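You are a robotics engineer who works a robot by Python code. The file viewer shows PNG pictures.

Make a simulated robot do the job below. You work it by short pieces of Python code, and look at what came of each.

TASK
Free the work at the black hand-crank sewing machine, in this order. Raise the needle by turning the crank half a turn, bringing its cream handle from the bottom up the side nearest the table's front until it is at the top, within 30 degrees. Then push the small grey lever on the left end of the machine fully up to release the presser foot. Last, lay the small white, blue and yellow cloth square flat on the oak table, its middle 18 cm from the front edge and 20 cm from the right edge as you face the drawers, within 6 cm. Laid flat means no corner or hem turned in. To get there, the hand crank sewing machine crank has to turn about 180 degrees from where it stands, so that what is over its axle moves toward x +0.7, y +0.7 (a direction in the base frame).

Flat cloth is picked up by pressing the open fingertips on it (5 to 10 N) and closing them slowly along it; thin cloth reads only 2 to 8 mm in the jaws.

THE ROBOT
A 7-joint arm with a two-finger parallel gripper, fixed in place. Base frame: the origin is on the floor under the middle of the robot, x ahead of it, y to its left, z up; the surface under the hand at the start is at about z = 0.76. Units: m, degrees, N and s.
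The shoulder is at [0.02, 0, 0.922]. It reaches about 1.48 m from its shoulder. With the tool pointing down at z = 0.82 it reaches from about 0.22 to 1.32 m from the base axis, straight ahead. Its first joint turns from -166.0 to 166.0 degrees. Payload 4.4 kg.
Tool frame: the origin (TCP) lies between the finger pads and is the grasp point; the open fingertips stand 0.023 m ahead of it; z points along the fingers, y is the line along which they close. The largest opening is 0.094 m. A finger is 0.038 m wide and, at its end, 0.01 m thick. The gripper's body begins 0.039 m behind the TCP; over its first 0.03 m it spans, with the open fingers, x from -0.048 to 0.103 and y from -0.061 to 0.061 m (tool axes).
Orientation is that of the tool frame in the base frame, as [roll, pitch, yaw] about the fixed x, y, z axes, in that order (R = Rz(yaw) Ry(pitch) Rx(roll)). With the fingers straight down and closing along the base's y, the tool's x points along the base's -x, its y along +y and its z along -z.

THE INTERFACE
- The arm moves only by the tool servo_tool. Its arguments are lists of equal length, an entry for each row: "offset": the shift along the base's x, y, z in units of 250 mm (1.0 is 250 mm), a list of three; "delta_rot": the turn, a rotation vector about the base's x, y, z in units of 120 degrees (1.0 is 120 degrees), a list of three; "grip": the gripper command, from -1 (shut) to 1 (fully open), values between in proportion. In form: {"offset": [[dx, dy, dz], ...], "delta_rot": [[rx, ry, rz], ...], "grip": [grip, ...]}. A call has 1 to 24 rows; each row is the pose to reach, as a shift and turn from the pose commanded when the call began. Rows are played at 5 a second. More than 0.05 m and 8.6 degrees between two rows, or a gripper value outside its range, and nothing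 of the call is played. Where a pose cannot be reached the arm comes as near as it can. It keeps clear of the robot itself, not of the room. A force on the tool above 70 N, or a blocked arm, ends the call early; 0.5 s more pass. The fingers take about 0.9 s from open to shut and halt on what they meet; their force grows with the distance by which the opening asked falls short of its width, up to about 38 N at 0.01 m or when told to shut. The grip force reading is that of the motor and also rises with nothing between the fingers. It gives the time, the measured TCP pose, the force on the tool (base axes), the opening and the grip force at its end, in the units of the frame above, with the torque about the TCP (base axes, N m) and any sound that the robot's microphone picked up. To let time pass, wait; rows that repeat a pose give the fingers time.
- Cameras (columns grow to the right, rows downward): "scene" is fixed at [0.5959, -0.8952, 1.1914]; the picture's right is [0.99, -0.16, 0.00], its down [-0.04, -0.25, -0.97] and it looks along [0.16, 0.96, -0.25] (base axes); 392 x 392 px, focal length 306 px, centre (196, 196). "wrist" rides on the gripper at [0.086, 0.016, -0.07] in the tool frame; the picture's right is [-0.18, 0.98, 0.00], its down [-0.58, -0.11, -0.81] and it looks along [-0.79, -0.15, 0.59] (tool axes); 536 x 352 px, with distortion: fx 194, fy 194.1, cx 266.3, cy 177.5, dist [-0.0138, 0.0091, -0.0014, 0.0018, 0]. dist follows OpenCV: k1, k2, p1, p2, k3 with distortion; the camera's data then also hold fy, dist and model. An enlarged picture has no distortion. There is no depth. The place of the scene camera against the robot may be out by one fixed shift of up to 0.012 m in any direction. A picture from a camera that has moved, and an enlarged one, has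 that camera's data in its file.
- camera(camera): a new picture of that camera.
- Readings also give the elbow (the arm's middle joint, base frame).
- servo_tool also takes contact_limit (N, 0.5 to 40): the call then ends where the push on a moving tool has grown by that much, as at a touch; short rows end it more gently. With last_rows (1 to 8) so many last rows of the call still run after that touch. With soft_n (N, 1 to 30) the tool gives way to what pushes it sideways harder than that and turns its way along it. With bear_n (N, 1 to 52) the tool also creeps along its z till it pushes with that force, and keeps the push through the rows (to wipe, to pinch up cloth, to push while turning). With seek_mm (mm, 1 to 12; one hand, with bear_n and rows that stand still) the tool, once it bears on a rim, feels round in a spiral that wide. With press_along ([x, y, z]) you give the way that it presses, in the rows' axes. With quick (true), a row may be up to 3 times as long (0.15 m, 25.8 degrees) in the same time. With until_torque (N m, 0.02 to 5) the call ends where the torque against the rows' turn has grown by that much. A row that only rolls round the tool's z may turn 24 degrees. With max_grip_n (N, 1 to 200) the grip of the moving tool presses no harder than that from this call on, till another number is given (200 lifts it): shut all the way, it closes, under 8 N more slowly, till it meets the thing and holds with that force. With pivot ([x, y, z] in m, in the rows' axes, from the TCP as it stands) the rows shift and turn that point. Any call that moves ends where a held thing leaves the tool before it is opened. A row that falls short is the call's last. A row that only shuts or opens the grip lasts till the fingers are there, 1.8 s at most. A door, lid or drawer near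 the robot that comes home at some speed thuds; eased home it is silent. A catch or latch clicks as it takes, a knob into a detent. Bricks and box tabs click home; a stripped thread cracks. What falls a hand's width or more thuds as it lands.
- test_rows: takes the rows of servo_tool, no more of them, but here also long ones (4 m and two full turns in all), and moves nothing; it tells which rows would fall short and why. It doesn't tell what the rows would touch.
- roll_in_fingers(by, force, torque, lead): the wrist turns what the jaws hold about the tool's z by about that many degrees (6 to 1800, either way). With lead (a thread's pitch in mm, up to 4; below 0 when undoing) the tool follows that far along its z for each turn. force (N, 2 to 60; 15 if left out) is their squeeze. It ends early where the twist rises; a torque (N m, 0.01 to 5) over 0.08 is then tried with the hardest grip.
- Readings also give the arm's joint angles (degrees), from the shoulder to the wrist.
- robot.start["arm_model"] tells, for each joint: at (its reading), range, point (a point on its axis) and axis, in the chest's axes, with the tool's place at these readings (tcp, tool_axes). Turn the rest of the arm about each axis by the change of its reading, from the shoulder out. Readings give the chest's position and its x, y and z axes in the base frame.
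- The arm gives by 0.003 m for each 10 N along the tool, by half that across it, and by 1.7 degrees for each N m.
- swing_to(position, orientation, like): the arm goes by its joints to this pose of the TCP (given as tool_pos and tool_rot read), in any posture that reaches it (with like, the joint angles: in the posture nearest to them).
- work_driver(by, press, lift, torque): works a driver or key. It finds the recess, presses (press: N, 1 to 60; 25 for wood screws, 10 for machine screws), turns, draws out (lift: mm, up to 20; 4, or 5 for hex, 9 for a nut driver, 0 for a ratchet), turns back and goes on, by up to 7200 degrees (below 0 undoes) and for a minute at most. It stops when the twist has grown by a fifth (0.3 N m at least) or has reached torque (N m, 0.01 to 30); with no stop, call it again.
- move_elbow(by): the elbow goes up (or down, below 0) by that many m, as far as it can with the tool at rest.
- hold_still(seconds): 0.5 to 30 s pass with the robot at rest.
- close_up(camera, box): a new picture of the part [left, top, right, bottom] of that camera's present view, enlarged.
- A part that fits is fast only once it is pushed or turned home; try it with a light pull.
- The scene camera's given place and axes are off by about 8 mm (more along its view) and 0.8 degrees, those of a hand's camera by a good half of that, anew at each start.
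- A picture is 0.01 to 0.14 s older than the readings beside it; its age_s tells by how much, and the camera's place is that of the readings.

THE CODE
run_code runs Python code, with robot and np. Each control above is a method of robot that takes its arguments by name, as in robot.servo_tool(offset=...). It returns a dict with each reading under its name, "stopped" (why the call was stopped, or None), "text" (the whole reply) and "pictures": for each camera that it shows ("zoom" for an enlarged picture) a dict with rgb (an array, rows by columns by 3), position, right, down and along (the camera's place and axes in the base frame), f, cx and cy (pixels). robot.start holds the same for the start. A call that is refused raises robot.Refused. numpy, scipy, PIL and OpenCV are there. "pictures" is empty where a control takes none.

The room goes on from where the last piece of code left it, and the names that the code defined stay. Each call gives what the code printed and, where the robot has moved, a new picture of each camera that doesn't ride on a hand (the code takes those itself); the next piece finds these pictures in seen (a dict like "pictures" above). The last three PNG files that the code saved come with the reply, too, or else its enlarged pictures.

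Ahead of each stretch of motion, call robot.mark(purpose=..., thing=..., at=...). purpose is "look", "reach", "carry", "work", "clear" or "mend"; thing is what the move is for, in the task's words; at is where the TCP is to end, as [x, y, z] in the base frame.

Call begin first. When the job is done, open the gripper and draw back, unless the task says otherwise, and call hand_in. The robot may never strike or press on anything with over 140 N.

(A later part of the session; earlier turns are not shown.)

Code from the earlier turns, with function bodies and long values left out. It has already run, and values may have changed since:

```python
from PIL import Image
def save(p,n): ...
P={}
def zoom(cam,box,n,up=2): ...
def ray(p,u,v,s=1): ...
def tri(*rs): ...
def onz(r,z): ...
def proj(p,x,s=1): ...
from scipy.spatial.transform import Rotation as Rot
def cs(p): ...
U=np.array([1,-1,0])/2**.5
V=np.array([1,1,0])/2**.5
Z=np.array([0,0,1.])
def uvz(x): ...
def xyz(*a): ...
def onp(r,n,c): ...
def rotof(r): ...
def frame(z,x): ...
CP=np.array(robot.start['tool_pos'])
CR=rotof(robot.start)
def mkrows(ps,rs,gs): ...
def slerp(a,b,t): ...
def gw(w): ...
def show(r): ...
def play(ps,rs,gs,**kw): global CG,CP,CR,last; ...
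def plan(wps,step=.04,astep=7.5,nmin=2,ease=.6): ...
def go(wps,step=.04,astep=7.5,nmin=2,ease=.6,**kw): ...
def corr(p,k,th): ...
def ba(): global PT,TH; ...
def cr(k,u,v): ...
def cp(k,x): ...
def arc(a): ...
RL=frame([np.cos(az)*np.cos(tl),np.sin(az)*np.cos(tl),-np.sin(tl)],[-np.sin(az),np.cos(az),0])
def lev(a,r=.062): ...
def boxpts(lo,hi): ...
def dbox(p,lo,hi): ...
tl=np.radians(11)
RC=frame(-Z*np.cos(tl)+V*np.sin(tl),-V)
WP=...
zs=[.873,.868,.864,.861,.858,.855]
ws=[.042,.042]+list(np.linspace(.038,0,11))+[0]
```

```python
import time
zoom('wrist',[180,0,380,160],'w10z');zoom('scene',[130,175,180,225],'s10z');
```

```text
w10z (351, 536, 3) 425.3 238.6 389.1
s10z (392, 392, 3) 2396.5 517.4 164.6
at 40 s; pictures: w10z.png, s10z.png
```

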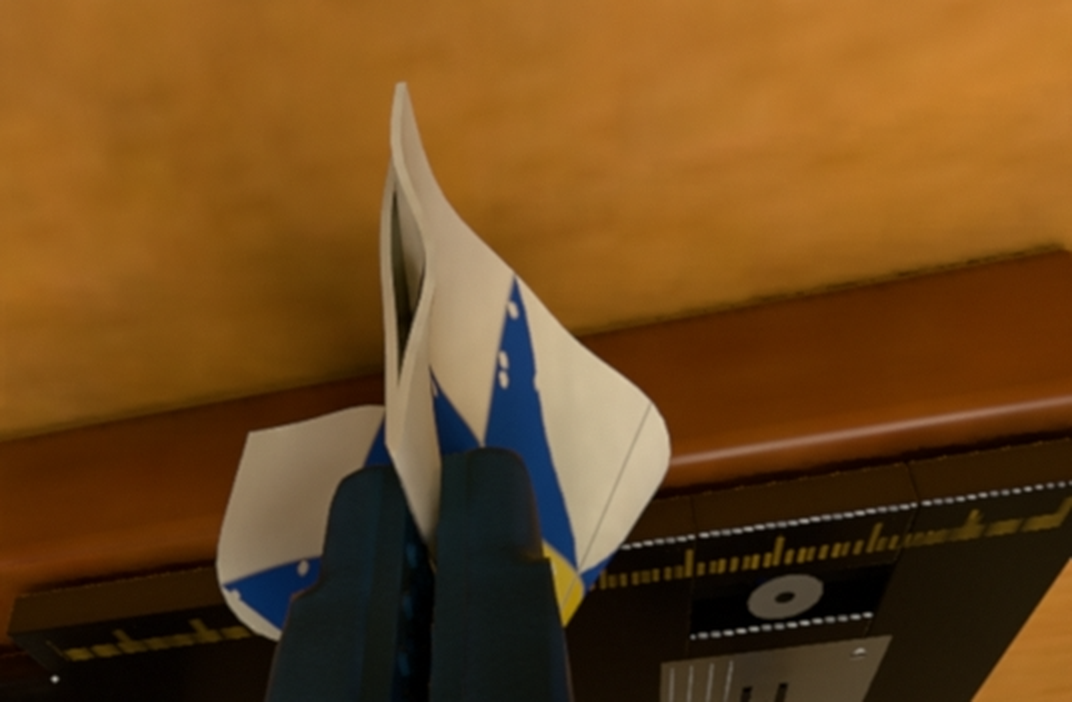

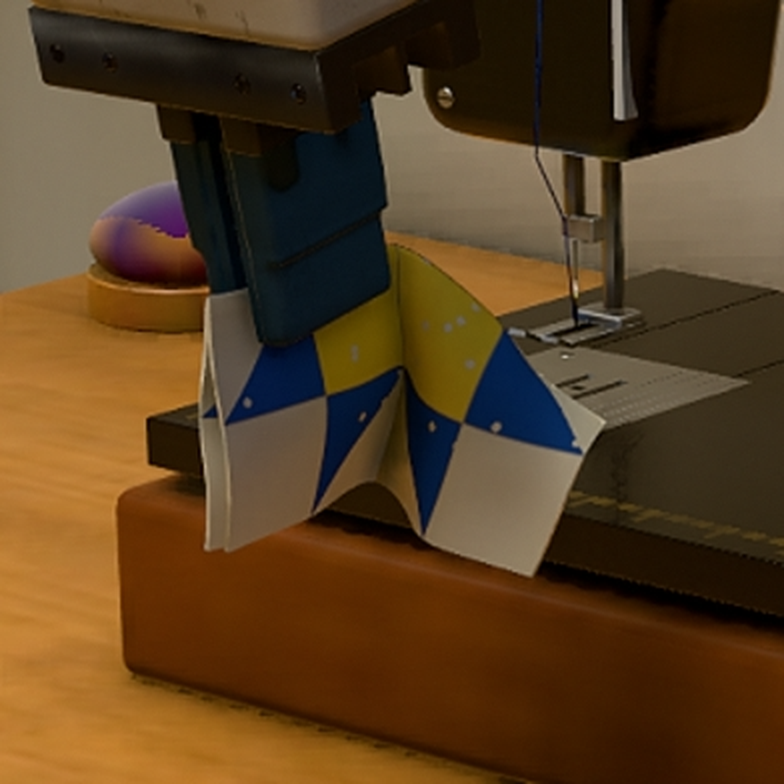

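```python
from PIL import ImageDraw
N=9;h=.128/(N-1); idx=lambda i,j:i*N+j
X0=np.array([[i*h,(j-4)*h,0] for i in range(N) for j in range(N)])
def mesh(alt):
    TR=[]
    for i in range(N-1):
        for j in range(N-1):
            a,b,c,d=idx(i,j),idx(i+1,j),idx(i+1,j+1),idx(i,j+1)
            TR+=[(a,b,c),(a,c,d)] if (not alt or (i+j)%2==0) else [(a,b,d),(b,c,d)]
    ed={}
    for t in TR:
        for k in range(3): ed.setdefault(tuple(sorted((t[k],t[(k+1)%3]))),[]).append(t[(k+2)%3])
    E=np.array(list(ed)); D=np.zeros((len(E),N*N)); D[np.arange(len(E)),E[:,0]]=-1; D[np.arange(len(E)),E[:,1]]=1
    Q=np.zeros((N*N,N*N)); cot=lambda a,b:(a@b)/np.linalg.norm(np.cross(a,b))
    for (a,b),o in ed.items():
        if len(o)==2:
            c,d=o;e0=X0[b]-X0[a];c1=cot(e0,X0[c]-X0[a]);c2=cot(e0,X0[d]-X0[a]);c3=cot(-e0,X0[c]-X0[b]);c4=cot(-e0,X0[d]-X0[b])
            K=np.array([c3+c4,c1+c2,-c1-c3,-c2-c4]);Q[np.ix_([a,b,c,d],[a,b,c,d])]+=np.outer(K,K)/(h*h)
    return np.array(TR),D,np.linalg.norm(D@X0,axis=1),Q
def Rp(p): p=np.radians(p); return np.array([[np.cos(p),0,np.sin(p)],[0,-1,0],[np.sin(p),0,-np.cos(p)]])
def sim(keys,Lb=.015,mu=.8,alt=True):
    TR,D,L0,Q=mesh(alt); Q=Q*(Lb**3*9.81/h**2); dt=5e-4;k=6e5
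    keys=np.array(keys,float)
    rel=np.array([[.029-i*h,np.sign(j-4)*.001,-.006-abs(j-4)*h] for i in range(N) for j in range(N)]); loc=rel@Rp(-11)
    pin=[idx(i,j) for i in(1,2) for j in(3,4,5)]+[idx(3,4)]; sg=np.sign(X0[:,1])
    x=np.array([keys[0,1],0,keys[0,2]])+loc@Rp(keys[0,3]).T; v=0*x; out=[];ki=1
    ts=np.arange(0,keys[-1,0]+dt,dt); tr=np.array([np.interp(ts,keys[:,0],keys[:,c]) for c in(1,2,3)]).T
    for t,(s,z,p) in zip(ts,tr):
        R=Rp(p);o=np.array([s,0,z]); e=D@x;l=np.sqrt((e*e).sum(1))
        v+=dt*(-D.T@(e*(k*(1-L0/l))[:,None])-Q@(x+.002*v)-6*v); v[:,2]-=9.81*dt
        dn=np.maximum(0,-(x[:,2]/dt+v[:,2])); v[:,2]+=dn; v[:,:2]*=np.maximum(0,1-mu*dn/(np.hypot(v[:,0],v[:,1])+1e-12))[:,None]
        xn=x+dt*v; xn[:,1]=np.where((sg!=0)&(xn[:,1]*sg<.001),sg*.001,xn[:,1]); xn[pin]=o+loc[pin]@R.T; v=(xn-x)/dt; x=xn
        if ki<len(keys) and t>=keys[ki,0]-1e-9: out.append(x.copy());ki+=1
    return out,TR
def draw(runs,fn):
    n=max(len(o) for o,_ in runs); im=Image.new('RGB',(n*170,len(runs)*190),'white');d=ImageDraw.Draw(im)
    a=np.radians(35);el=np.radians(28);r=np.array([np.sin(a),np.cos(a),0]);f=np.array([np.cos(a)*np.cos(el),-np.sin(a)*np.cos(el),np.sin(el)]);up=np.cross(f,r)
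    for ri,(o,TR) in enumerate(runs):
        for ci,x in enumerate(o):
            y=x-x.mean(0)
            for t in sorted(TR,key=lambda t:y[t].mean(0)@f):
                nn=np.cross(y[t[1]]-y[t[0]],y[t[2]]-y[t[0]]);c=nn@f/np.linalg.norm(nn);g=int(130+120*abs(c))
                d.polygon([(ci*170+85+950*y[q]@r,ri*190+100-950*y[q]@up) for q in t],fill=(g,g,0) if c<0 else (g//2,g//2,g),outline=(90,90,90))
            d.text((ci*170+3,ri*190+2),'F %d %d B %d %d z%d'%(*(1000*x[[0,8,72,80],1]),1000*x[:,2].min()),fill='black')
    im.save(fn)
def lay(pm,pe): return [(0,0,.17,-11),(.5,0,.17,-11),(2,0,.17,pm),(2.5,0,.125,pm),(3,.02,.095,pm),(3.5,.045,.07,(pm+pe)/2),(4,.075,.048,pe),(4.5,.10,.038,pe*.6),(5,.12,.031,0),(5.3,.122,.028,-11)]
t0=time.time();runs=[sim(lay(85,60),Lb,alt=alt) for Lb,alt in((.008,True),(.012,True),(.018,True),(.012,False))];draw(runs,'sim.png');print(time.time()-t0)
```

```text
4.203431606292725
at 40 s; pictures: sim.png
```

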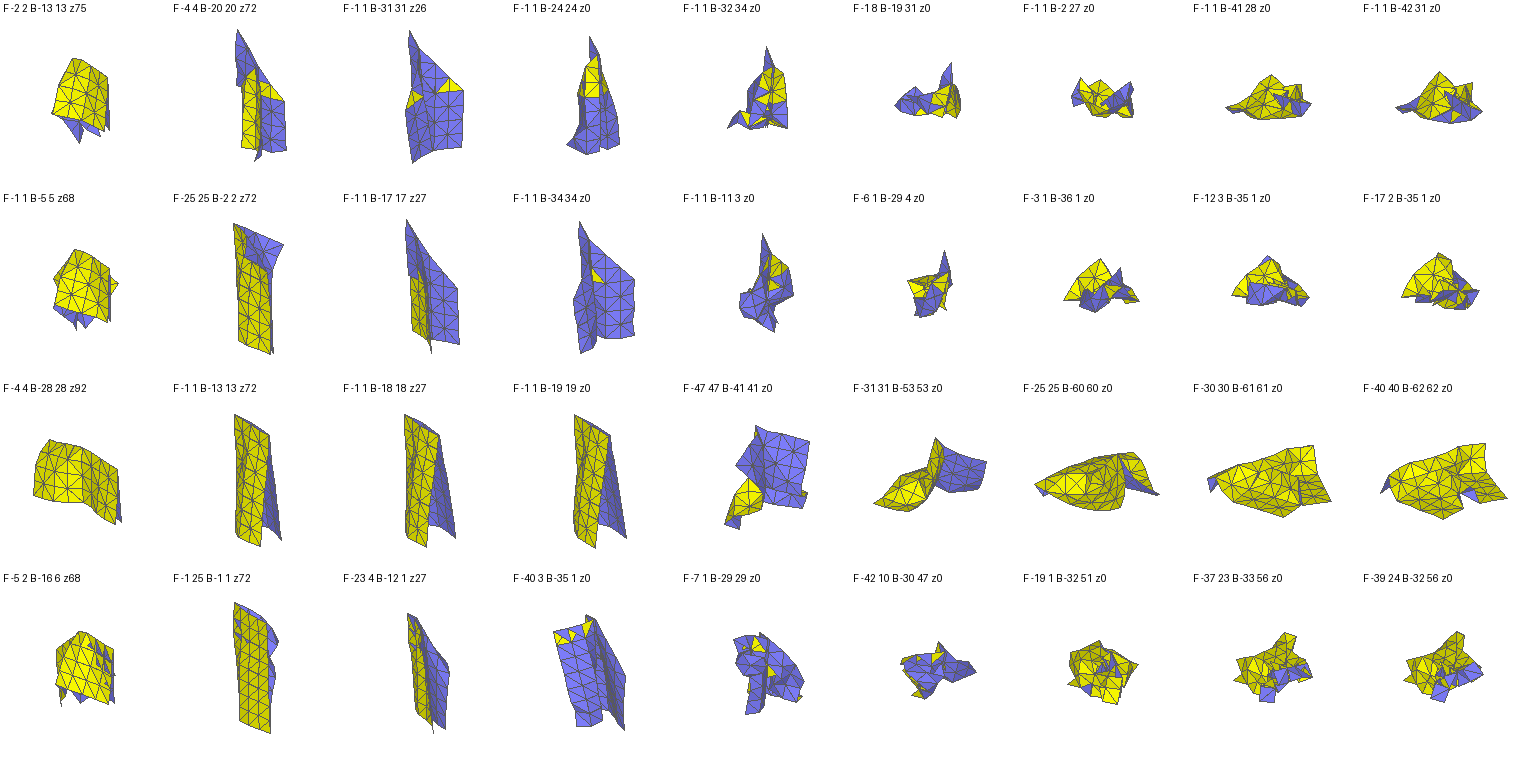

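```python
runs=[sim(lay(pm,pe),Lb,alt=False) for Lb in(.017,.021,.027) for pm,pe in((85,60),(55,45))];draw(runs,'sim.png')
for n,a,b in [('FLc',(208,550),(402,83)),('BRc',(535,576),(378,406)),('blue tip',(582,455),(222,585)),('ridge end',(606,425),(249,433))]: x,e=tri(cr('s10z',*a),cr('w10z',*b));print(n,uvz(x),e)
for a in [(535,576),(606,425)]:
  for b in [(249,433),(378,406)]: x,e=tri(cr('s10z',*a),cr('w10z',*b));print(a,b,uvz(x),e)
```

```text
FLc [0.268  0.5393 0.8532] [0.0004, 0.0004]
BRc [0.2956 0.617  0.8278] [0.0064, 0.0064]
blue tip [0.3245 0.6098 0.8704] [0.0, 0.0]
ridge end [0.3199 0.6034 0.8635] [0.0196, 0.0196]
(535, 576) (249, 433) [0.3169 0.6001 0.8405] [0.0004, 0.0004]
(535, 576) (378, 406) [0.2956 0.617  0.8278] [0.0064, 0.0064]
(606, 425) (249, 433) [0.3199 0.6034 0.8635] [0.0196, 0.0196]
(606, 425) (378, 406) [0.3006 0.6173 0.8538] [0.0256, 0.0256]
at 40 s; pictures: sim.png
```

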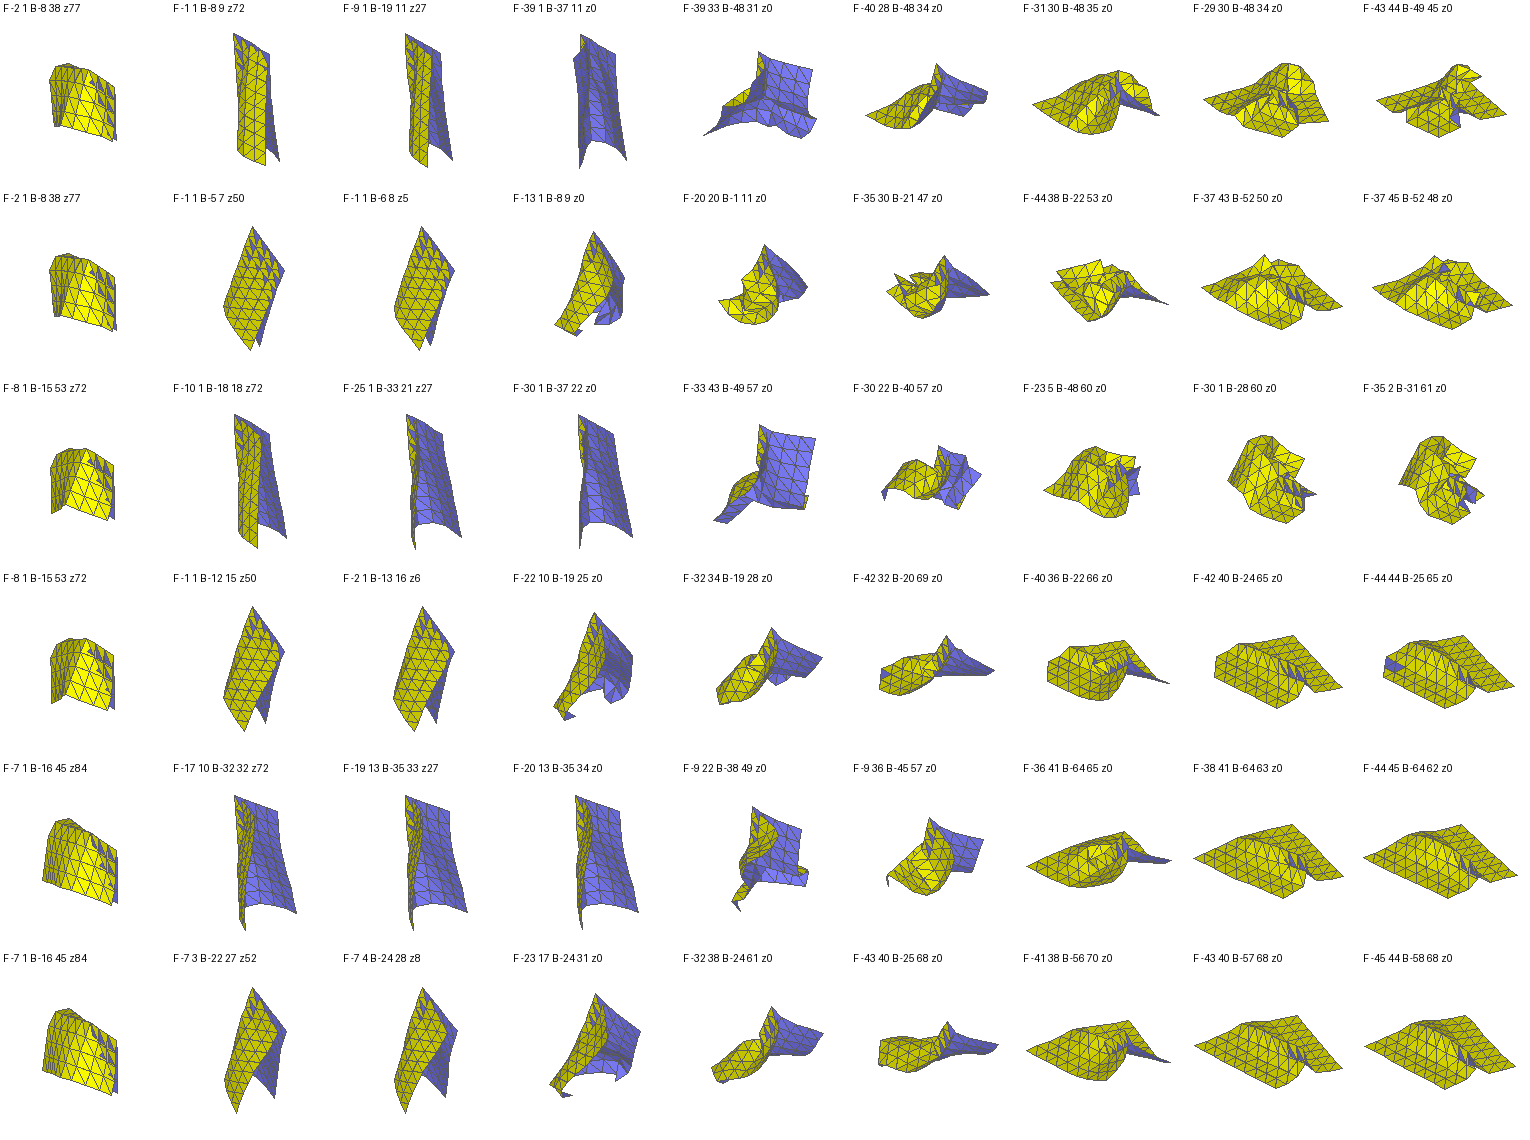

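```python
import scipy.sparse as sp, os
TRn,Dn,L0n,Qn=mesh(False); f4=np.float32
Ds=sp.csr_matrix(Dn.astype(f4));DT=sp.csr_matrix(Dn.T.astype(f4));Qs=sp.csr_matrix(np.where(abs(Qn)<1e-6,0,Qn).astype(f4))
PIN=[idx(i,j) for i in(1,2) for j in(3,4,5)]+[idx(3,4)]
LA=[idx(i,j) for i in range(N) for j in range(4)];LB=[idx(i,8-j) for i in range(N) for j in range(4)]
def bsim(K,Lb,mu,side,seg=.45,snap=False):
    B=len(K);dt=1e-3;k=1.6e5;nk=K.shape[1]
    rel=np.array([[.029-i*h,np.sign(j-4)*.001,-.006-abs(j-4)*h] for i in range(N) for j in range(N)]); loc=(rel@Rp(-11)).astype(f4)
    def place(q,l):
        c=np.cos(np.radians(q[:,2]));s=np.sin(np.radians(q[:,2]))
        return np.stack([q[:,0]+l[:,0,None]*c+l[:,2,None]*s,l[:,1,None]+0*c,q[:,1]+l[:,0,None]*s-l[:,2,None]*c],1).astype(f4)
    x=place(K[:,0],loc);v=0*x;kb=(Lb**3*9.81/h**2).astype(f4);mu=mu.astype(f4);L=L0n.astype(f4)[:,None];side=(side*9.81*dt).astype(f4)
    ns=int(seg/dt);n0=500;n1=n0+ns*(nk-1);out=[]
    for n in range(n1+500):
        e=(Ds@x.reshape(81,-1)).reshape(-1,3,B);l=np.sqrt(e[:,0]**2+e[:,1]**2+e[:,2]**2);e*=(k*(1-L/l))[:,None]
        v-=dt*((DT@e.reshape(len(e),-1)).reshape(81,3,B)+(Qs@(x+.001*v).reshape(81,-1)).reshape(81,3,B)*kb+7*v);v[:,2]-=9.81*dt;v[:,1]+=side
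        dn=np.maximum(0,-(x[:,2]/dt+v[:,2]));v[:,2]+=dn;v[:,:2]*=np.maximum(0,1-mu*dn/(np.sqrt(v[:,0]**2+v[:,1]**2)+1e-9))[:,None]
        xn=x+dt*v;d=xn[LB]-xn[LA];c=np.clip(.002-d[:,1],0,.001)*.5*((d*d).sum(1)<.012**2);xn[LB,1]+=c;xn[LA,1]-=c
        if n<n1:
            t=max(0,(n-n0)/ns);i=int(t);xn[PIN]=place(K[:,i]+(K[:,i+1]-K[:,i])*(t-i),loc[PIN])
        v=(xn-x)/dt;x=xn
        if snap and n>=n0 and (n-n0)%ns==0 and n<=n1: out.append(x.copy())
    out.append(x)
    a=x[TRn[:,1]]-x[TRn[:,0]];b=x[TRn[:,2]]-x[TRn[:,0]]
    return -(a[:,0]*b[:,1]-a[:,1]*b[:,0]).sum(0)/2/.128**2,out
def fix(K):
    K=K.copy();K[:,:,2]=np.clip(K[:,:,2],-15,105);p=np.radians(K[:,:,2]);c,s=np.cos(p),np.sin(p)
    K[:,:,1]=np.maximum.reduce([K[:,:,1],.085-.177*c,.015+.048*s-.039*c,.015+.048*s-.08*c,.004+.023*c+.019*abs(s)])
    K[:,0,0]=0;K[:,0,1]=.135;K[:,-1,1:]=[.027,0];return K
def ev(Ks,nv,rng):
    Lb=np.linspace(.016,.027,nv);mu=rng.permutation(np.linspace(.4,1.1,nv));sd=rng.normal(0,.03,nv)
    f,_=bsim(np.repeat(Ks,nv,0),np.tile(Lb,len(Ks)),np.tile(mu,len(Ks)),np.tile(sd,len(Ks)));return f.reshape(len(Ks),nv)
rng=np.random.default_rng(0);Ks=[];lab=[]
for pm in(-10,30,55,75,90,105):
  for sl in(-.5,0,.7,1.6):
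    for hold in(0,1):
      zz=np.array([.135,.105,.085,.065,.05,.04,.033,.027]);s=sl*(.135-zz);s[4:]=s[3]+np.array([.015,.04,.065,.08])
      pp=pm*np.array([1,1,1,.9,.7,.5,.25,0] if hold else [1,1,.8,.55,.35,.2,.1,0]);Ks.append(np.array([s,zz,pp]).T);lab.append((pm,sl,hold))
Ks=fix(np.array(Ks));t0=time.time();F=ev(Ks,8,rng);print(time.time()-t0)
for l,f in zip(lab,F):print(l,f.round(2),(f>.97).sum())
```

```text
5.516847133636475
(-10, -0.5, 0) [ 0.15  0.06  0.32 -0.01  0.14  1.    1.    0.28] 2
(-10, -0.5, 1) [ 0.16 -0.01 -0.01 -0.   -0.01  1.    1.    0.19] 2
(-10, 0, 0) [ 0.22  0.27 -0.    0.01  0.26  1.    0.76  0.14] 1
(-10, 0, 1) [ 0.34  0.26 -0.    0.01  0.15  1.    0.77  0.14] 1
(-10, 0.7, 0) [0.29 0.16 0.12 0.36 0.26 0.25 0.17 0.21] 0
(-10, 0.7, 1) [0.23 0.17 0.21 0.36 0.36 0.16 0.15 0.21] 0
(-10, 1.6, 0) [0.38 0.36 0.26 0.14 0.15 0.16 0.15 0.2 ] 0
(-10, 1.6, 1) [0.37 0.36 0.36 0.36 0.15 0.16 0.14 0.2 ] 0
(30, -0.5, 0) [0.18 0.37 0.86 0.17 1.   0.94 0.94 0.99] 2
(30, -0.5, 1) [0.42 0.43 0.48 0.36 0.45 0.94 0.94 0.99] 1
(30, 0, 0) [0.44 0.51 0.14 0.51 0.45 0.94 0.94 0.94] 0
(30, 0, 1) [0.38 0.51 0.08 0.51 1.   1.   0.94 1.  ] 3
(30, 0.7, 0) [0.09 0.25 0.26 0.6  0.83 0.98 0.92 0.69] 1
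(30, 0.7, 1) [0.15 0.26 0.15 0.31 0.28 0.33 0.3  0.32] 0
(30, 1.6, 0) [0.13 0.26 0.25 0.25 0.13 0.15 0.14 0.13] 0
(30, 1.6, 1) [0.15 0.26 0.14 0.25 0.13 0.16 0.14 0.13] 0
(55, -0.5, 0) [ 0.08 -0.08  0.69  0.62  0.68  0.01  1.    0.5 ] 1
(55, -0.5, 1) [ 0.01 -0.    0.17  0.03  0.    0.01  0.67  0.62] 0
(55, 0, 0) [0.29 0.   0.14 0.51 0.56 0.01 0.13 0.75] 0
(55, 0, 1) [ 0.24  0.03  0.05  0.21  0.08  0.02  0.5  -0.13] 0
(55, 0.7, 0) [0.26 0.29 0.08 0.52 0.94 1.   0.98 0.31] 2
(55, 0.7, 1) [0.34 0.28 0.26 0.55 0.5  1.   1.   0.7 ] 2
(55, 1.6, 0) [0.04 0.34 0.01 0.7  0.2  0.23 0.14 0.27] 0
(55, 1.6, 1) [0.16 0.02 0.17 0.15 0.14 0.41 0.32 0.16] 0
(75, -0.5, 0) [0.13 0.46 0.59 0.45 0.61 0.8  0.46 0.24] 0
(75, -0.5, 1) [0.01 0.11 0.08 0.28 0.26 0.01 0.01 0.26] 0
(75, 0, 0) [0.2  0.11 0.6  0.57 0.6  0.   0.6  0.61] 0
(75, 0, 1) [0.33 0.01 0.32 0.22 0.25 0.23 0.01 0.43] 0
(75, 0.7, 0) [0.28 0.07 0.22 0.25 0.45 0.13 0.14 0.44] 0
(75, 0.7, 1) [0.21 0.21 0.01 0.08 0.   0.51 0.01 0.01] 0
(75, 1.6, 0) [0.4  0.08 0.16 0.34 0.93 0.98 0.94 0.99] 2
(75, 1.6, 1) [0.37 0.36 0.01 0.88 0.65 1.   1.   1.  ] 3
(90, -0.5, 0) [0.   0.   0.01 0.34 0.26 0.   0.01 0.24] 0
(90, -0.5, 1) [0.19 0.   0.   0.15 0.03 0.   0.01 0.12] 0
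(90, 0, 0) [0.09 0.01 0.26 0.33 0.25 0.01 0.47 0.45] 0
(90, 0, 1) [0.14 0.01 0.16 0.14 0.75 0.   0.01 0.38] 0
(90, 0.7, 0) [0.22 0.46 0.13 0.33 0.53 0.36 0.71 0.54] 0
(90, 0.7, 1) [0.61 0.15 1.   0.87 1.   1.   0.   0.22] 3
(90, 1.6, 0) [0.02 0.12 0.02 0.15 0.25 0.19 0.02 0.09] 0
(90, 1.6, 1) [0.19 0.87 1.   0.82 1.   1.   1.   0.18] 4
(105, -0.5, 0) [ 0.14 -0.02 -0.    0.    0.64  0.75  0.53  0.15] 0
(105, -0.5, 1) [-0.02  0.    1.    0.05  0.81  1.    0.39  0.01] 2
(105, 0, 0) [0.4  0.28 0.27 1.   1.   0.01 1.   0.41] 3
(105, 0, 1) [0.   0.14 0.15 0.71 0.79 1.   1.   0.16] 2
(105, 0.7, 0) [0.41 0.32 0.45 0.1  1.   0.14 0.14 0.91] 1
(105, 0.7, 1) [0.02 0.01 0.13 0.8  0.75 1.   1.   0.12] 2
(105, 1.6, 0) [0.38 0.37 0.02 0.14 0.15 0.15 0.14 0.01] 0
(105, 1.6, 1) [0.16 0.21 0.39 0.92 0.76 1.   1.   0.33] 2
at 40 s; pictures: none, as the robot has not moved
```

```python
def pick(Lb,alt,mu=.6):
    TR,D,L0,Q=mesh(alt); Q=Q*(Lb**3*9.81/h**2); dt=1e-3;k=1.6e5
    x=np.array([[.031-i*h,-(j-4)*h,0] for i in range(N) for j in range(N)]);x[:,1]*=-1;v=0*x;x0=x.copy();out=[]
    for n in range(4500):
        t=n*dt;e=D@x;l=np.sqrt((e*e).sum(1))
        v+=dt*(-D.T@(e*(k*(1-L0/l))[:,None])-Q@(x+.001*v)-7*v); v[:,2]-=9.81*dt
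        dn=np.maximum(0,-(x[:,2]/dt+v[:,2])); v[:,2]+=dn; v[:,:2]*=np.maximum(0,1-mu*dn/(np.hypot(v[:,0],v[:,1])+1e-12))[:,None]
        xn=x+dt*v;d=xn[LB]-xn[LA];c=np.clip(.002-d[:,1],0,.001)*.5*((d*d).sum(1)<.012**2);xn[LB,1]+=c;xn[LA,1]-=c
        w=h+(.001-h)*min(t,1);lift=np.clip((t-1.2)/2,0,1)*.12
        for q in PIN[:6]: xn[q]=[x0[q,0]+lift,np.sign(x0[q,1])*w,lift+(np.sqrt(h*h-w*w) if q%N==4 else 0)]
        if t>1: xn[idx(3,4),1]=0
        v=(xn-x)/dt;x=xn
        if n in(1150,2000,2600,4499): out.append(x.copy())
    y=x-[.12,0,.12+.027];print(Lb,alt,[(1000*y[q]).round().astype(int).tolist() for q in (0,8,36,44,72,74,76,78,80)])
    return out,TR
draw([pick(Lb,a) for a in(False,True) for Lb in(.013,.016,.019,.023,.028)],'sim.png')
print('left mid',[uvz(onz(cr('w10z',650,405),z))-[.2693,.5701,.9279] for z in(.85,.86,.87)])
print('right mid',[uvz(onp(cr('s10z',380,481),U,u))-[.2693,.5701,.9279] for u in(.25,.26,.27,.28)])
```

```text
0.013 False [[33, 4, -74], [31, 7, -75], [0, -34, -73], [4, 19, -75], [-28, -6, -123], [-42, 14, -103], [-49, 38, -84], [-35, 16, -102], [-15, 1, -121]]
0.016 False [[35, 6, -73], [30, 9, -75], [6, -29, -75], [-7, 8, -79], [-33, -13, -123], [-55, -4, -102], [-76, 7, -80], [-60, 28, -93], [-38, 33, -116]]
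0.019 False [[36, -1, -72], [34, 7, -74], [-13, -32, -76], [-14, -29, -75], [-38, 5, -121], [-47, 25, -98], [-49, 48, -76], [-32, 33, -97], [-30, 10, -119]]
0.023 False [[39, -6, -71], [35, 0, -74], [-13, -32, -76], [-21, -3, -81], [-55, -7, -117], [-70, 7, -92], [-81, 25, -68], [-65, 48, -76], [-52, 45, -105]]
0.028 False [[40, -7, -70], [36, -1, -74], [-15, -31, -77], [-22, 10, -81], [-66, -14, -111], [-79, -2, -85], [-88, 16, -60], [-79, 43, -66], [-68, 49, -95]]
0.013 True [[32, -1, -75], [32, 1, -75], [16, -30, -73], [16, 30, -73], [0, -51, -116], [-18, -25, -109], [-36, 0, -102], [-18, 25, -109], [0, 51, -116]]
0.016 True [[33, -1, -75], [33, 1, -75], [8, -32, -73], [8, 32, -73], [-13, -58, -113], [-26, -30, -107], [-16, 0, -108], [-26, 30, -107], [-13, 58, -113]]
0.019 True [[35, -2, -74], [35, 2, -74], [12, -35, -71], [12, 35, -71], [-23, -45, -117], [-44, -27, -102], [-57, 0, -93], [-44, 27, -102], [-23, 45, -117]]
0.023 True [[36, -1, -73], [36, 1, -73], [2, -36, -73], [2, 36, -73], [-44, -43, -112], [-63, -26, -92], [-74, 0, -80], [-63, 26, -92], [-44, 43, -112]]
0.028 True [[38, -1, -72], [38, 1, -72], [-11, -31, -76], [-11, 31, -76], [-67, -40, -101], [-80, -26, -75], [-88, 0, -60], [-80, 26, -75], [-67, 40, -101]]
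left mid [array([-0.0339,  0.0306, -0.0779]), array([-0.0327,  0.0213, -0.0679]), array([-0.0315,  0.012 , -0.0579])]
right mid [array([-0.0193,  0.0471, -0.079 ]), array([-0.0093,  0.0368, -0.0748]), array([ 0.0007,  0.0264, -0.0706]), array([ 0.0107,  0.0161, -0.0664])]
at 40 s; pictures: sim.png
```

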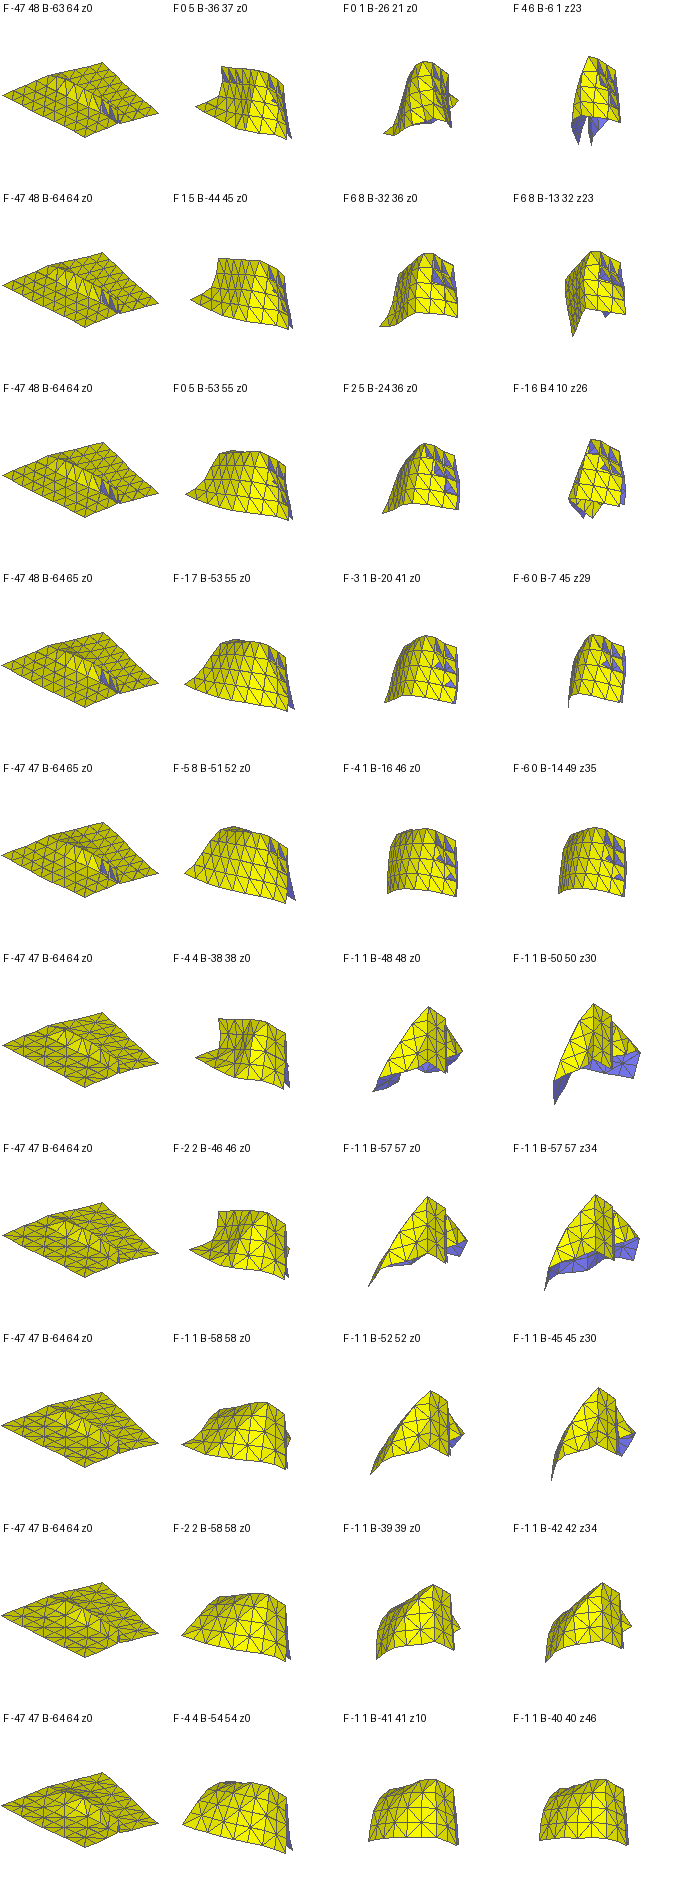

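```python
print(os.cpu_count())
isdiag=L0n>h*1.2
def rots(q):
    p,r,w=np.radians(q[:,3:6]).T;c,s=np.cos(p),np.sin(p);o=0*c
    A=np.array([[c,o,s],[o,o+1,o],[s,o,-c]]).transpose(2,0,1)
    return Rot.from_euler('xz',np.array([r,w]).T).as_matrix()@A
def variants(n,seed):
    g=np.random.default_rng(seed);Lb=np.linspace(.018,.030,n)
    return dict(Lb=Lb,mu=g.permutation(np.linspace(.4,1.1,n)),sd=g.normal(0,.03,n),dg=g.permutation(np.resize([1,1,.1],n)),x=np.array([HANG[np.argmin(abs(HL-l))] for l in Lb]))
import io,contextlib
HL=np.array([.021,.023,.028])
with contextlib.redirect_stdout(io.StringIO()): HANG=[pick(l,False)[0][-1]-[.12,0,.147] for l in HL]
LOC=(HANG[1][PIN]@rots(np.array([[0,0,0,-11,0,0.]]))[0]).astype(f4)
def bs2(Ks,va,seg=.4,snap=False):
    nv=len(va['Lb']);K=np.repeat(Ks,nv,0);B=len(K);tl=lambda a:np.tile(a,len(Ks)).astype(f4)
    k0=K[:,0].copy();k0[:,2]=.16;k0[:,3:]=[-11,0,0];km=(k0+K[:,0])/2;km[:,2]=.16;k1=K[:,0].copy();k1[:,2]=.15
    K=np.concatenate([k0[:,None],km[:,None],k1[:,None],K],1);nk=K.shape[1];dt=1e-3
    PP=[(np.einsum('bij,pj->pib',rots(K[:,i]*(1-t)+K[:,min(i+1,nk-1)]*t),LOC)+(K[:,i,:3]*(1-t)+K[:,min(i+1,nk-1),:3]*t).T).astype(f4) for i in range(nk) for t in(0,.25,.5,.75)]
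    x=np.ascontiguousarray((np.tile(va['x'],(len(Ks),1,1))+k0[:,None,:3]).transpose(1,2,0).astype(f4));v=0*x
    kb=tl(va['Lb']**3*9.81/h**2);mu=tl(va['mu']);side=tl(va['sd']*9.81*dt);k=(1.6e5*np.where(isdiag[:,None],tl(va['dg'])[None],1)).astype(f4);L=L0n.astype(f4)[:,None]
    ns=int(seg/dt);n1=ns*(nk-1);out=[]
    for n in range(n1+400):
        e=(Ds@x.reshape(81,-1)).reshape(-1,3,B);l=np.sqrt(e[:,0]**2+e[:,1]**2+e[:,2]**2);e*=(k*(1-L/l))[:,None]
        v-=dt*((DT@e.reshape(len(e),-1)).reshape(81,3,B)+(Qs@(x+.001*v).reshape(81,-1)).reshape(81,3,B)*kb+7*v);v[:,2]-=9.81*dt;v[:,1]+=side
        dn=np.maximum(0,-(x[:,2]/dt+v[:,2]));v[:,2]+=dn;v[:,:2]*=np.maximum(0,1-mu*dn/(np.sqrt(v[:,0]**2+v[:,1]**2)+1e-9))[:,None]
        xn=x+dt*v;d=xn[LB]-xn[LA];c=np.clip(.002-d[:,1],0,.0003)*.5*((d*d).sum(1)<.012**2);xn[LB,1]+=c;xn[LA,1]-=c
        if n<n1: t=4*n/ns;i=int(t);xn[PIN]=PP[i]+(PP[i+1]-PP[i])*(t-i)
        v=(xn-x)/dt;x=xn
        if n>=3*ns and n%ns==0 and n<=n1: out.append(x)
    out.append(x)
    def ar(x): a=x[TRn[:,1]]-x[TRn[:,0]];b=x[TRn[:,2]]-x[TRn[:,0]];return (-(a[:,0]*b[:,1]-a[:,1]*b[:,0]).sum(0)/2/.128**2).reshape(len(Ks),nv)
    return ar(x),(ar(out[-3])+ar(out[-4])+ar(out[-5]))/3,out
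ZZ=np.array([.125,.105,.09,.075,.062,.05,.041,.033,.027])
def mk(p):
    tt=np.linspace(0,1,8);f=lambda a:np.interp(tt,np.linspace(0,1,len(a)),a)
    s=np.r_[0,np.cumsum(f(p[0:5])*.012)];y=np.r_[0,np.cumsum(f(p[5:10])*.008)]
    pi=np.r_[np.clip(f(p[10:13])*25,-40,105),0];ro=np.r_[np.clip(f(p[13:16])*12,-40,40),0];pi[7]=np.clip(pi[7],-20,30);ro[7]*=.5
    c,sn=np.cos(np.radians(pi)),np.sin(np.radians(pi));z=np.maximum.reduce([ZZ,.085-.177*c,.015+.048*sn-.039*c,.004+.023*c+.019*abs(sn)])
    return np.array([s,y,z,pi,ro,0*z]).T
def cem(m,sd,its,seed,n=64,nv=8):
    g=np.random.default_rng(seed)
    for it in range(its):
        Ps=m+sd*g.normal(size=(n,16));Ps[0]=m;F,Fm,_=bs2(np.array([mk(p) for p in Ps]),variants(nv,seed*100+it))
        sc=np.nan_to_num((F+.5*(F>.97)+.7*Fm).mean(1));el=np.argsort(-sc)[:10];m=Ps[el].mean(0);sd=.6*sd+.4*Ps[el].std(0)+.02
    print(seed,'mean',F[0].round(2),'pop succ',(F>.97).mean().round(2),m.round(1));return m,sd
t0=time.time();RES={}
RES[1]=cem(np.r_[-.3,-.3,0,1,1,np.zeros(5),1.2,.8,.2,0,0,0],np.ones(16)*.8,6,1);print(time.time()-t0)
```

```text
2
1 mean [0.39 1.   1.   1.   1.   1.   1.   1.  ] pop succ 0.5 [ 0.2 -0.3  0.6  1.7 -0.8  1.   0.7  0.8 -0.7  0.2  1.2 -0.3  1.2  0.
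  0.6  0.2]
64.71417045593262
at 40 s; pictures: none, as the robot has not moved
```

```python
RES[2]=cem(np.r_[2,2,1.5,1.5,1.5,np.zeros(5),3.6,3,1.,0,0,0],np.ones(16)*.8,6,2)
```

```text
2 mean [0.1  1.   1.   0.69 1.   1.   1.   1.  ] pop succ 0.59 [ 1.3  2.6  2.8  2.5  2.   0.2  0.6 -0.3 -0.1 -0.2  3.7  1.6  1.2  0.8
 -0.6 -1.1]
at 40 s; pictures: none, as the robot has not moved
```

```python
RES[3]=cem(np.r_[-.5,-.5,-.5,0,0,np.zeros(5),0,0,0,0,0,0],np.ones(16)*1,6,3)
```

```text
3 mean [0.54 0.53 1.   0.93 1.   1.   1.   1.  ] pop succ 0.29 [-0.  -0.2  0.7  2.1  1.   1.   0.2  0.  -0.2 -0.6  0.9  0.8  0.2 -1.
  0.8 -0.1]
at 40 s; pictures: none, as the robot has not moved
```

```python
RES[1]=cem(*RES[1],7,11,n=60,nv=10)
```

```text
11 mean [0.31 0.94 1.   1.   1.   1.   1.   1.   1.   1.  ] pop succ 0.68 [-0.1 -0.6  2.3  2.1 -0.6  0.9  1.1 -0.5 -0.5  0.4  1.4 -0.7  3.3 -0.6
  0.6 -0. ]
at 40 s; pictures: none, as the robot has not moved
```

```python
RES[2]=cem(*RES[2],7,12,n=60,nv=10)
Ks=np.array([mk(RES[i][0]) for i in(1,2,3)]);va=variants(48,999);F,Fm,out=bs2(Ks,va);print((F>.97).mean(1),F.round(1),Ks[:2])
draw([([o[:,:,k*48+j] for o in out],TRn) for k in(0,1) for j in(8,24,40)],'sim.png')
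```

```text
12 mean [1. 1. 1. 1. 1. 1. 1. 1. 1. 1.] pop succ 0.76 [ 0.9  2.8  2.3  3.5  1.7  1.5  1.3 -0.9 -0.6  0.4  3.5  1.7  1.5  0.5
 -1.3 -1.7]
[0.875  0.875  0.4583] [[0.3 0.9 1.  0.5 0.9 1.  1.  0.9 1.  1.  1.  0.9 1.  1.  1.  1.  1.  1.
  1.  1.  1.  1.  1.  1.  1.  1.  1.  1.  1.  1.  1.  1.  1.  1.  1.  1.
  1.  1.  1.  1.  1.  1.  1.  1.  1.  1.  1.  1. ]
 [1.  0.5 1.  0.8 0.5 1.  1.  1.  1.  1.  1.  1.  1.  1.  1.  1.  1.  1.
  1.  1.  1.  1.  1.  1.  1.  1.  1.  1.  1.  1.  1.  1.  1.  1.  1.  1.
  1.  1.  0.2 1.  1.  1.  1.  0.2 1.  1.  1.  1. ]
 [0.7 0.5 0.8 0.5 0.9 0.9 0.9 0.9 0.8 0.9 0.9 0.6 0.9 1.  0.9 0.5 0.9 0.9
  0.9 1.  1.  1.  0.9 1.  0.2 0.3 1.  0.9 1.  0.5 0.5 1.  1.  0.3 1.  1.
  1.  1.  1.  1.  1.  1.  1.  0.5 1.  1.  1.  1. ]] [[[  0.       0.       0.125   35.9342  -7.4308   0.    ]
  [ -0.0008   0.0072   0.105   20.6206  -3.1404   0.    ]
  [ -0.0054   0.0153   0.09     5.3069   1.15     0.    ]
  [ -0.0079   0.0223   0.075  -10.0067   5.4404   0.    ]
  [  0.0095   0.0218   0.062   -3.3884   6.4865   0.    ]
  [  0.0361   0.0177   0.05    25.162    4.2883   0.    ]
  [  0.0614   0.014    0.041   53.7123   2.0901   0.    ]
  [  0.0726   0.0132   0.0334  30.      -0.054    0.    ]
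  [  0.0655   0.0162   0.027    0.       0.       0.    ]]

 [[  0.       0.       0.125   88.2422   5.4208   0.    ]
  [  0.0109   0.0117   0.105   75.3337  -0.5273   0.    ]
  [  0.0345   0.0228   0.09    62.4253  -6.4753   0.    ]
  [  0.0669   0.0309   0.075   49.5168 -12.4233   0.    ]
  [  0.0963   0.0289   0.062   42.4004 -16.1562   0.    ]
  [  0.1282   0.0224   0.05    41.0761 -17.674    0.    ]
  [  0.1679   0.0169   0.041   39.7517 -19.1918   0.    ]
  [  0.2006   0.0153   0.0334  30.     -10.3548   0.    ]
  [  0.2211   0.0184   0.027    0.       0.       0.    ]]]
at 40 s; pictures: sim.png
```

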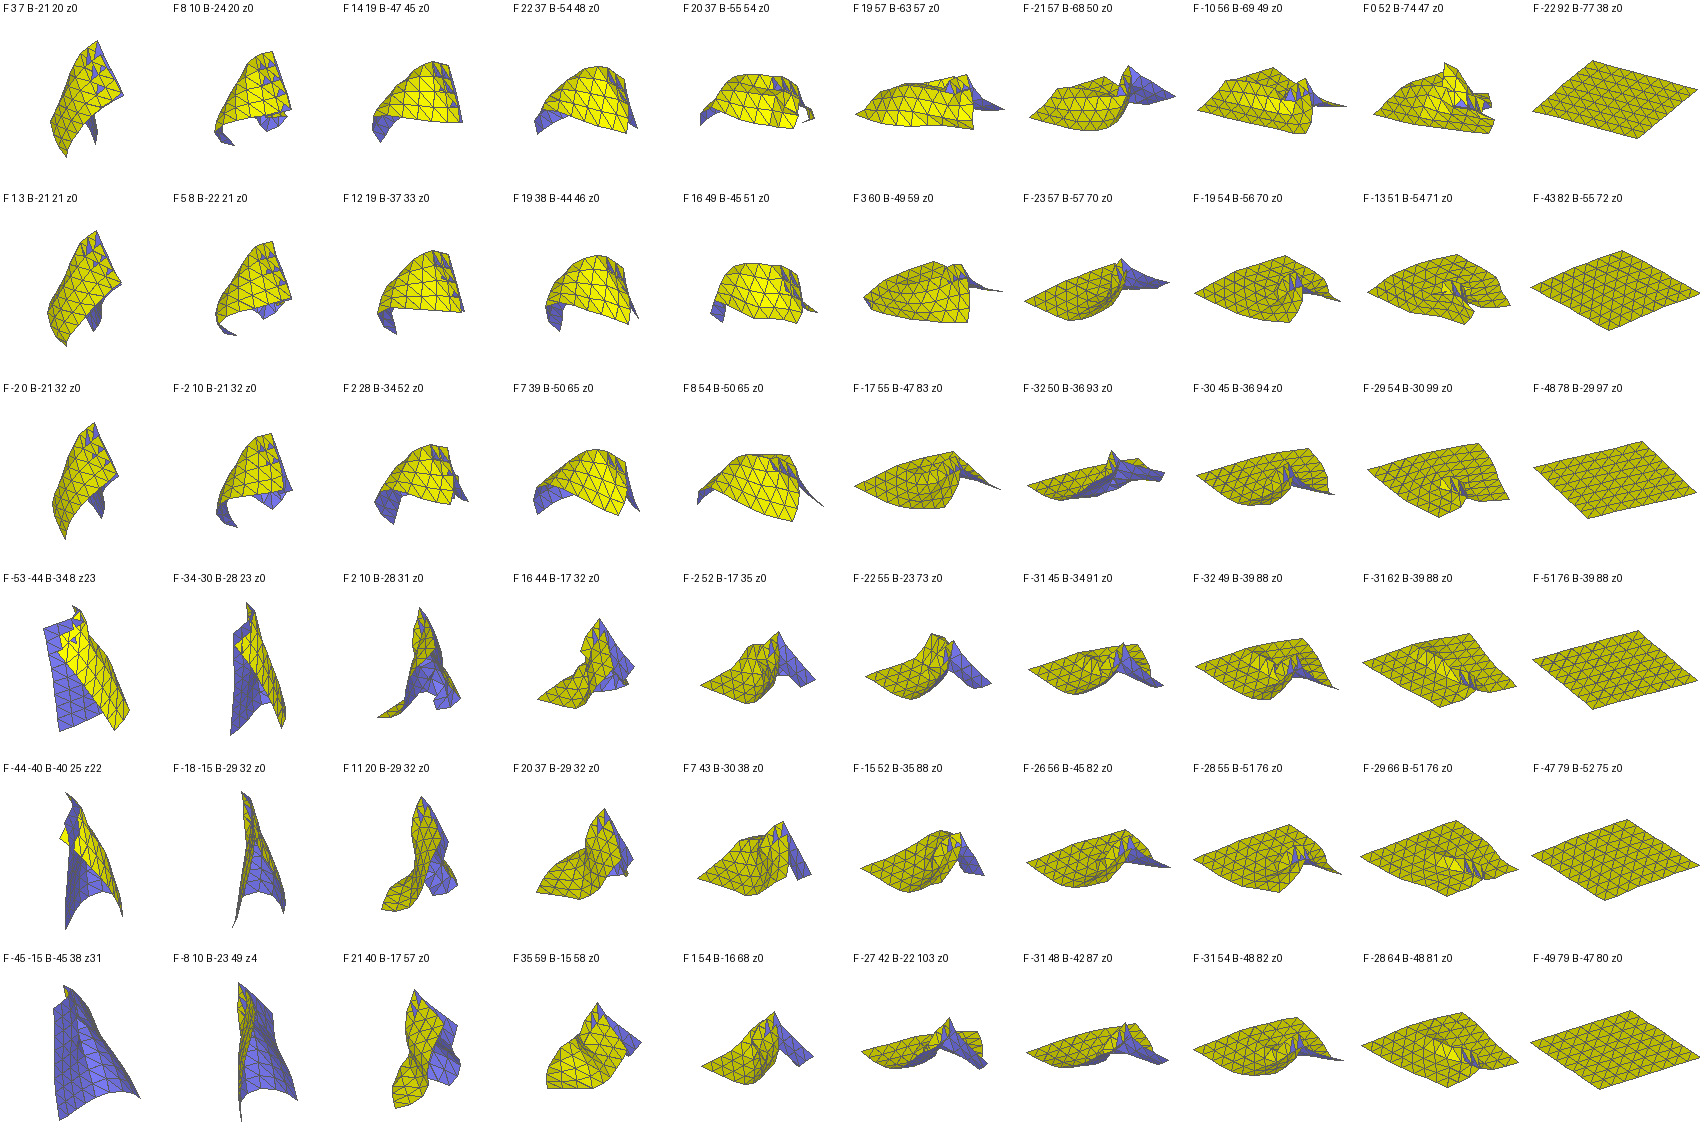

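```python
KK=mk(RES[2][0]); AZ=np.radians(-30); Dv=np.array([np.cos(AZ),np.sin(AZ),0]); W=np.array([Dv,np.cross(Z,Dv),Z]).T
GOAL=xyz(.848,.679,.76); O=GOAL+Dv*.033-W@[KK[-1,0],KK[-1,1],0]
def pose(q):
    m=W@rots(np.array([q],float))[0]; return O+W@np.array(q[:3]),frame(m[:,2],m[:,0])
p0,r0=pose([0,0,.135,88,0,0]); _,rm=pose([0,0,0,20,0,-45])
WP=[(xyz(.47,.56,.95),rm,-1),(p0,r0,-1)]
ps,rs,gs=plan(WP,step=.03,astep=7.6,ease=.4);print(len(ps))
for p,r in list(zip(ps,rs))[::2]+[pose(q) for q in KK]: print(uvz(p),'wrist',uvz(p+r.apply([0,0,-.177])),'cam',uvz(p+r.apply([.1,.016,-.07])))
print(robot.test_rows(**mkrows(ps,rs,gs))['text'])
L=list(zip(ps,rs))[::2]+[pose(q) for q in KK]
print(robot.test_rows(**mkrows([a for a,b in L],[b for a,b in L],[-1]*len(L)))['text'])
```

```text
20
[0.2854 0.568  0.9334] wrist [0.2889 0.5401 1.1082] cam [0.2806 0.4571 0.9867]
[0.3231 0.5642 0.9402] wrist [0.3288 0.5521 1.1167] cam [0.343  0.46   1.0026]
[0.3673 0.5615 0.9456] wrist [0.3652 0.5672 1.1225] cam [0.4095 0.4722 1.019 ]
[0.4151 0.5602 0.9489] wrist [0.3938 0.5808 1.1234] cam [0.4698 0.491  1.0348]
[0.4639 0.56   0.95  ] wrist [0.4152 0.5895 1.1176] cam [0.5176 0.5093 1.0485]
[0.5115 0.5625 0.9476] wrist [0.43   0.5938 1.1016] cam [0.5526 0.5249 1.0574]
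[0.5566 0.5704 0.9397] wrist [0.4392 0.5933 1.0701] cam [0.5768 0.5421 1.0578]
[0.5973 0.5821 0.9278] wrist [0.4495 0.5878 1.0249] cam [0.5918 0.5576 1.0483]
[0.6322 0.5951 0.9141] wrist [0.466  0.5792 0.9726] cam [0.6011 0.5695 1.0304]
[0.6601 0.6073 0.9008] wrist [0.4884 0.5704 0.9225] cam [0.608  0.5773 1.0082]
[0.6711 0.6125 0.885 ] wrist [0.5003 0.5662 0.8904] cam [0.6131 0.5705 0.9851]
[0.6786 0.6266 0.865 ] wrist [0.5131 0.5827 0.9098] cam [0.6415 0.6012 0.9796]
[0.6985 0.6434 0.85  ] wrist [0.5446 0.6118 0.9314] cam [0.6839 0.6372 0.9721]
[0.7277 0.6597 0.835 ] wrist [0.5913 0.6487 0.9472] cam [0.7363 0.6729 0.9571]
[0.7566 0.6654 0.822 ] wrist [0.6319 0.6696 0.9475] cam [0.7778 0.6894 0.9409]
[0.7891 0.6673 0.81  ] wrist [0.6663 0.6763 0.9371] cam [0.8121 0.6949 0.9277]
[0.8289 0.6723 0.801 ] wrist [0.708  0.6863 0.9295] cam [0.8538 0.7035 0.9175]
[0.8608 0.6792 0.7934] wrist [0.7682 0.6829 0.9442] cam [0.9096 0.6966 0.9051]
[0.8799 0.6875 0.787 ] wrist [0.8799 0.6875 0.964 ] cam [0.9806 0.698  0.857 ]
every row is in reach
every row is in reach
at 40 s; pictures: scene
```

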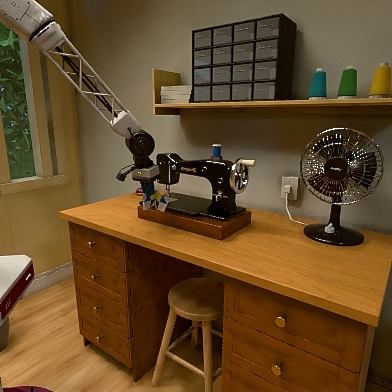

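```python
AZ=np.radians(-20); Dv=np.array([np.cos(AZ),np.sin(AZ),0]); W=np.array([Dv,np.cross(Z,Dv),Z]).T
O=GOAL+Dv*.033-W@[KK[-1,0],KK[-1,1],0]
p0,r0=pose([0,0,.13,85,0,0]); _,rm=pose([0,0,0,20,0,-50])
WP=[(xyz(.48,.555,.95),rm,-1),(p0,r0,-1)]
ps,rs,gs=plan(WP,step=.03,astep=7.6,ease=.4)
L=list(zip(ps,rs))[::2]+[pose(q) for q in KK]
print(len(ps),min(dbox(uvz(p+r.apply([0,0,-.177])),[.15,.698,.83],[.552,.84,1.05]) for p,r in L))
tt=robot.test_rows(**mkrows([a for a,b in L],[b for a,b in L],[-1]*len(L)))['text'];print(tt)
if tt.startswith('every'):
    robot.mark(purpose='carry',thing='cloth square',at=pose(KK[-1])[0].tolist())
    play(ps,rs,gs)
    zoom('wrist',[60,0,476,273],'w11');c=proj(corr(P['s'],'s',TH),CP-[0,0,.04]);zoom('scene',[int(c[0]-45),int(c[1]-45),int(c[0]+45),int(c[1]+45)],'s11');
```

```text
21 0.1051800079918663
every row is in reach
uvz [0.6831 0.584  0.8871] rot [-178.7, -84.9, -21.1] F uvz [-0.4 -0.   0.2] tq [-0.01, 0.01, -0.03] w 0.0022 37.7 J [0.9, -6.2, 69.9, 78.4, -154.9, 49.3, -15.1] stop None t 44.5
  > joints allow a turn about the tool's z of: [190.0, -160.0]
w11 (351, 536, 3) 248.5 267.3 227.2
s11 (392, 392, 3) 1331.4 -39.2 39.2
at 45 s; pictures: scene, w11.png, s11.png
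```

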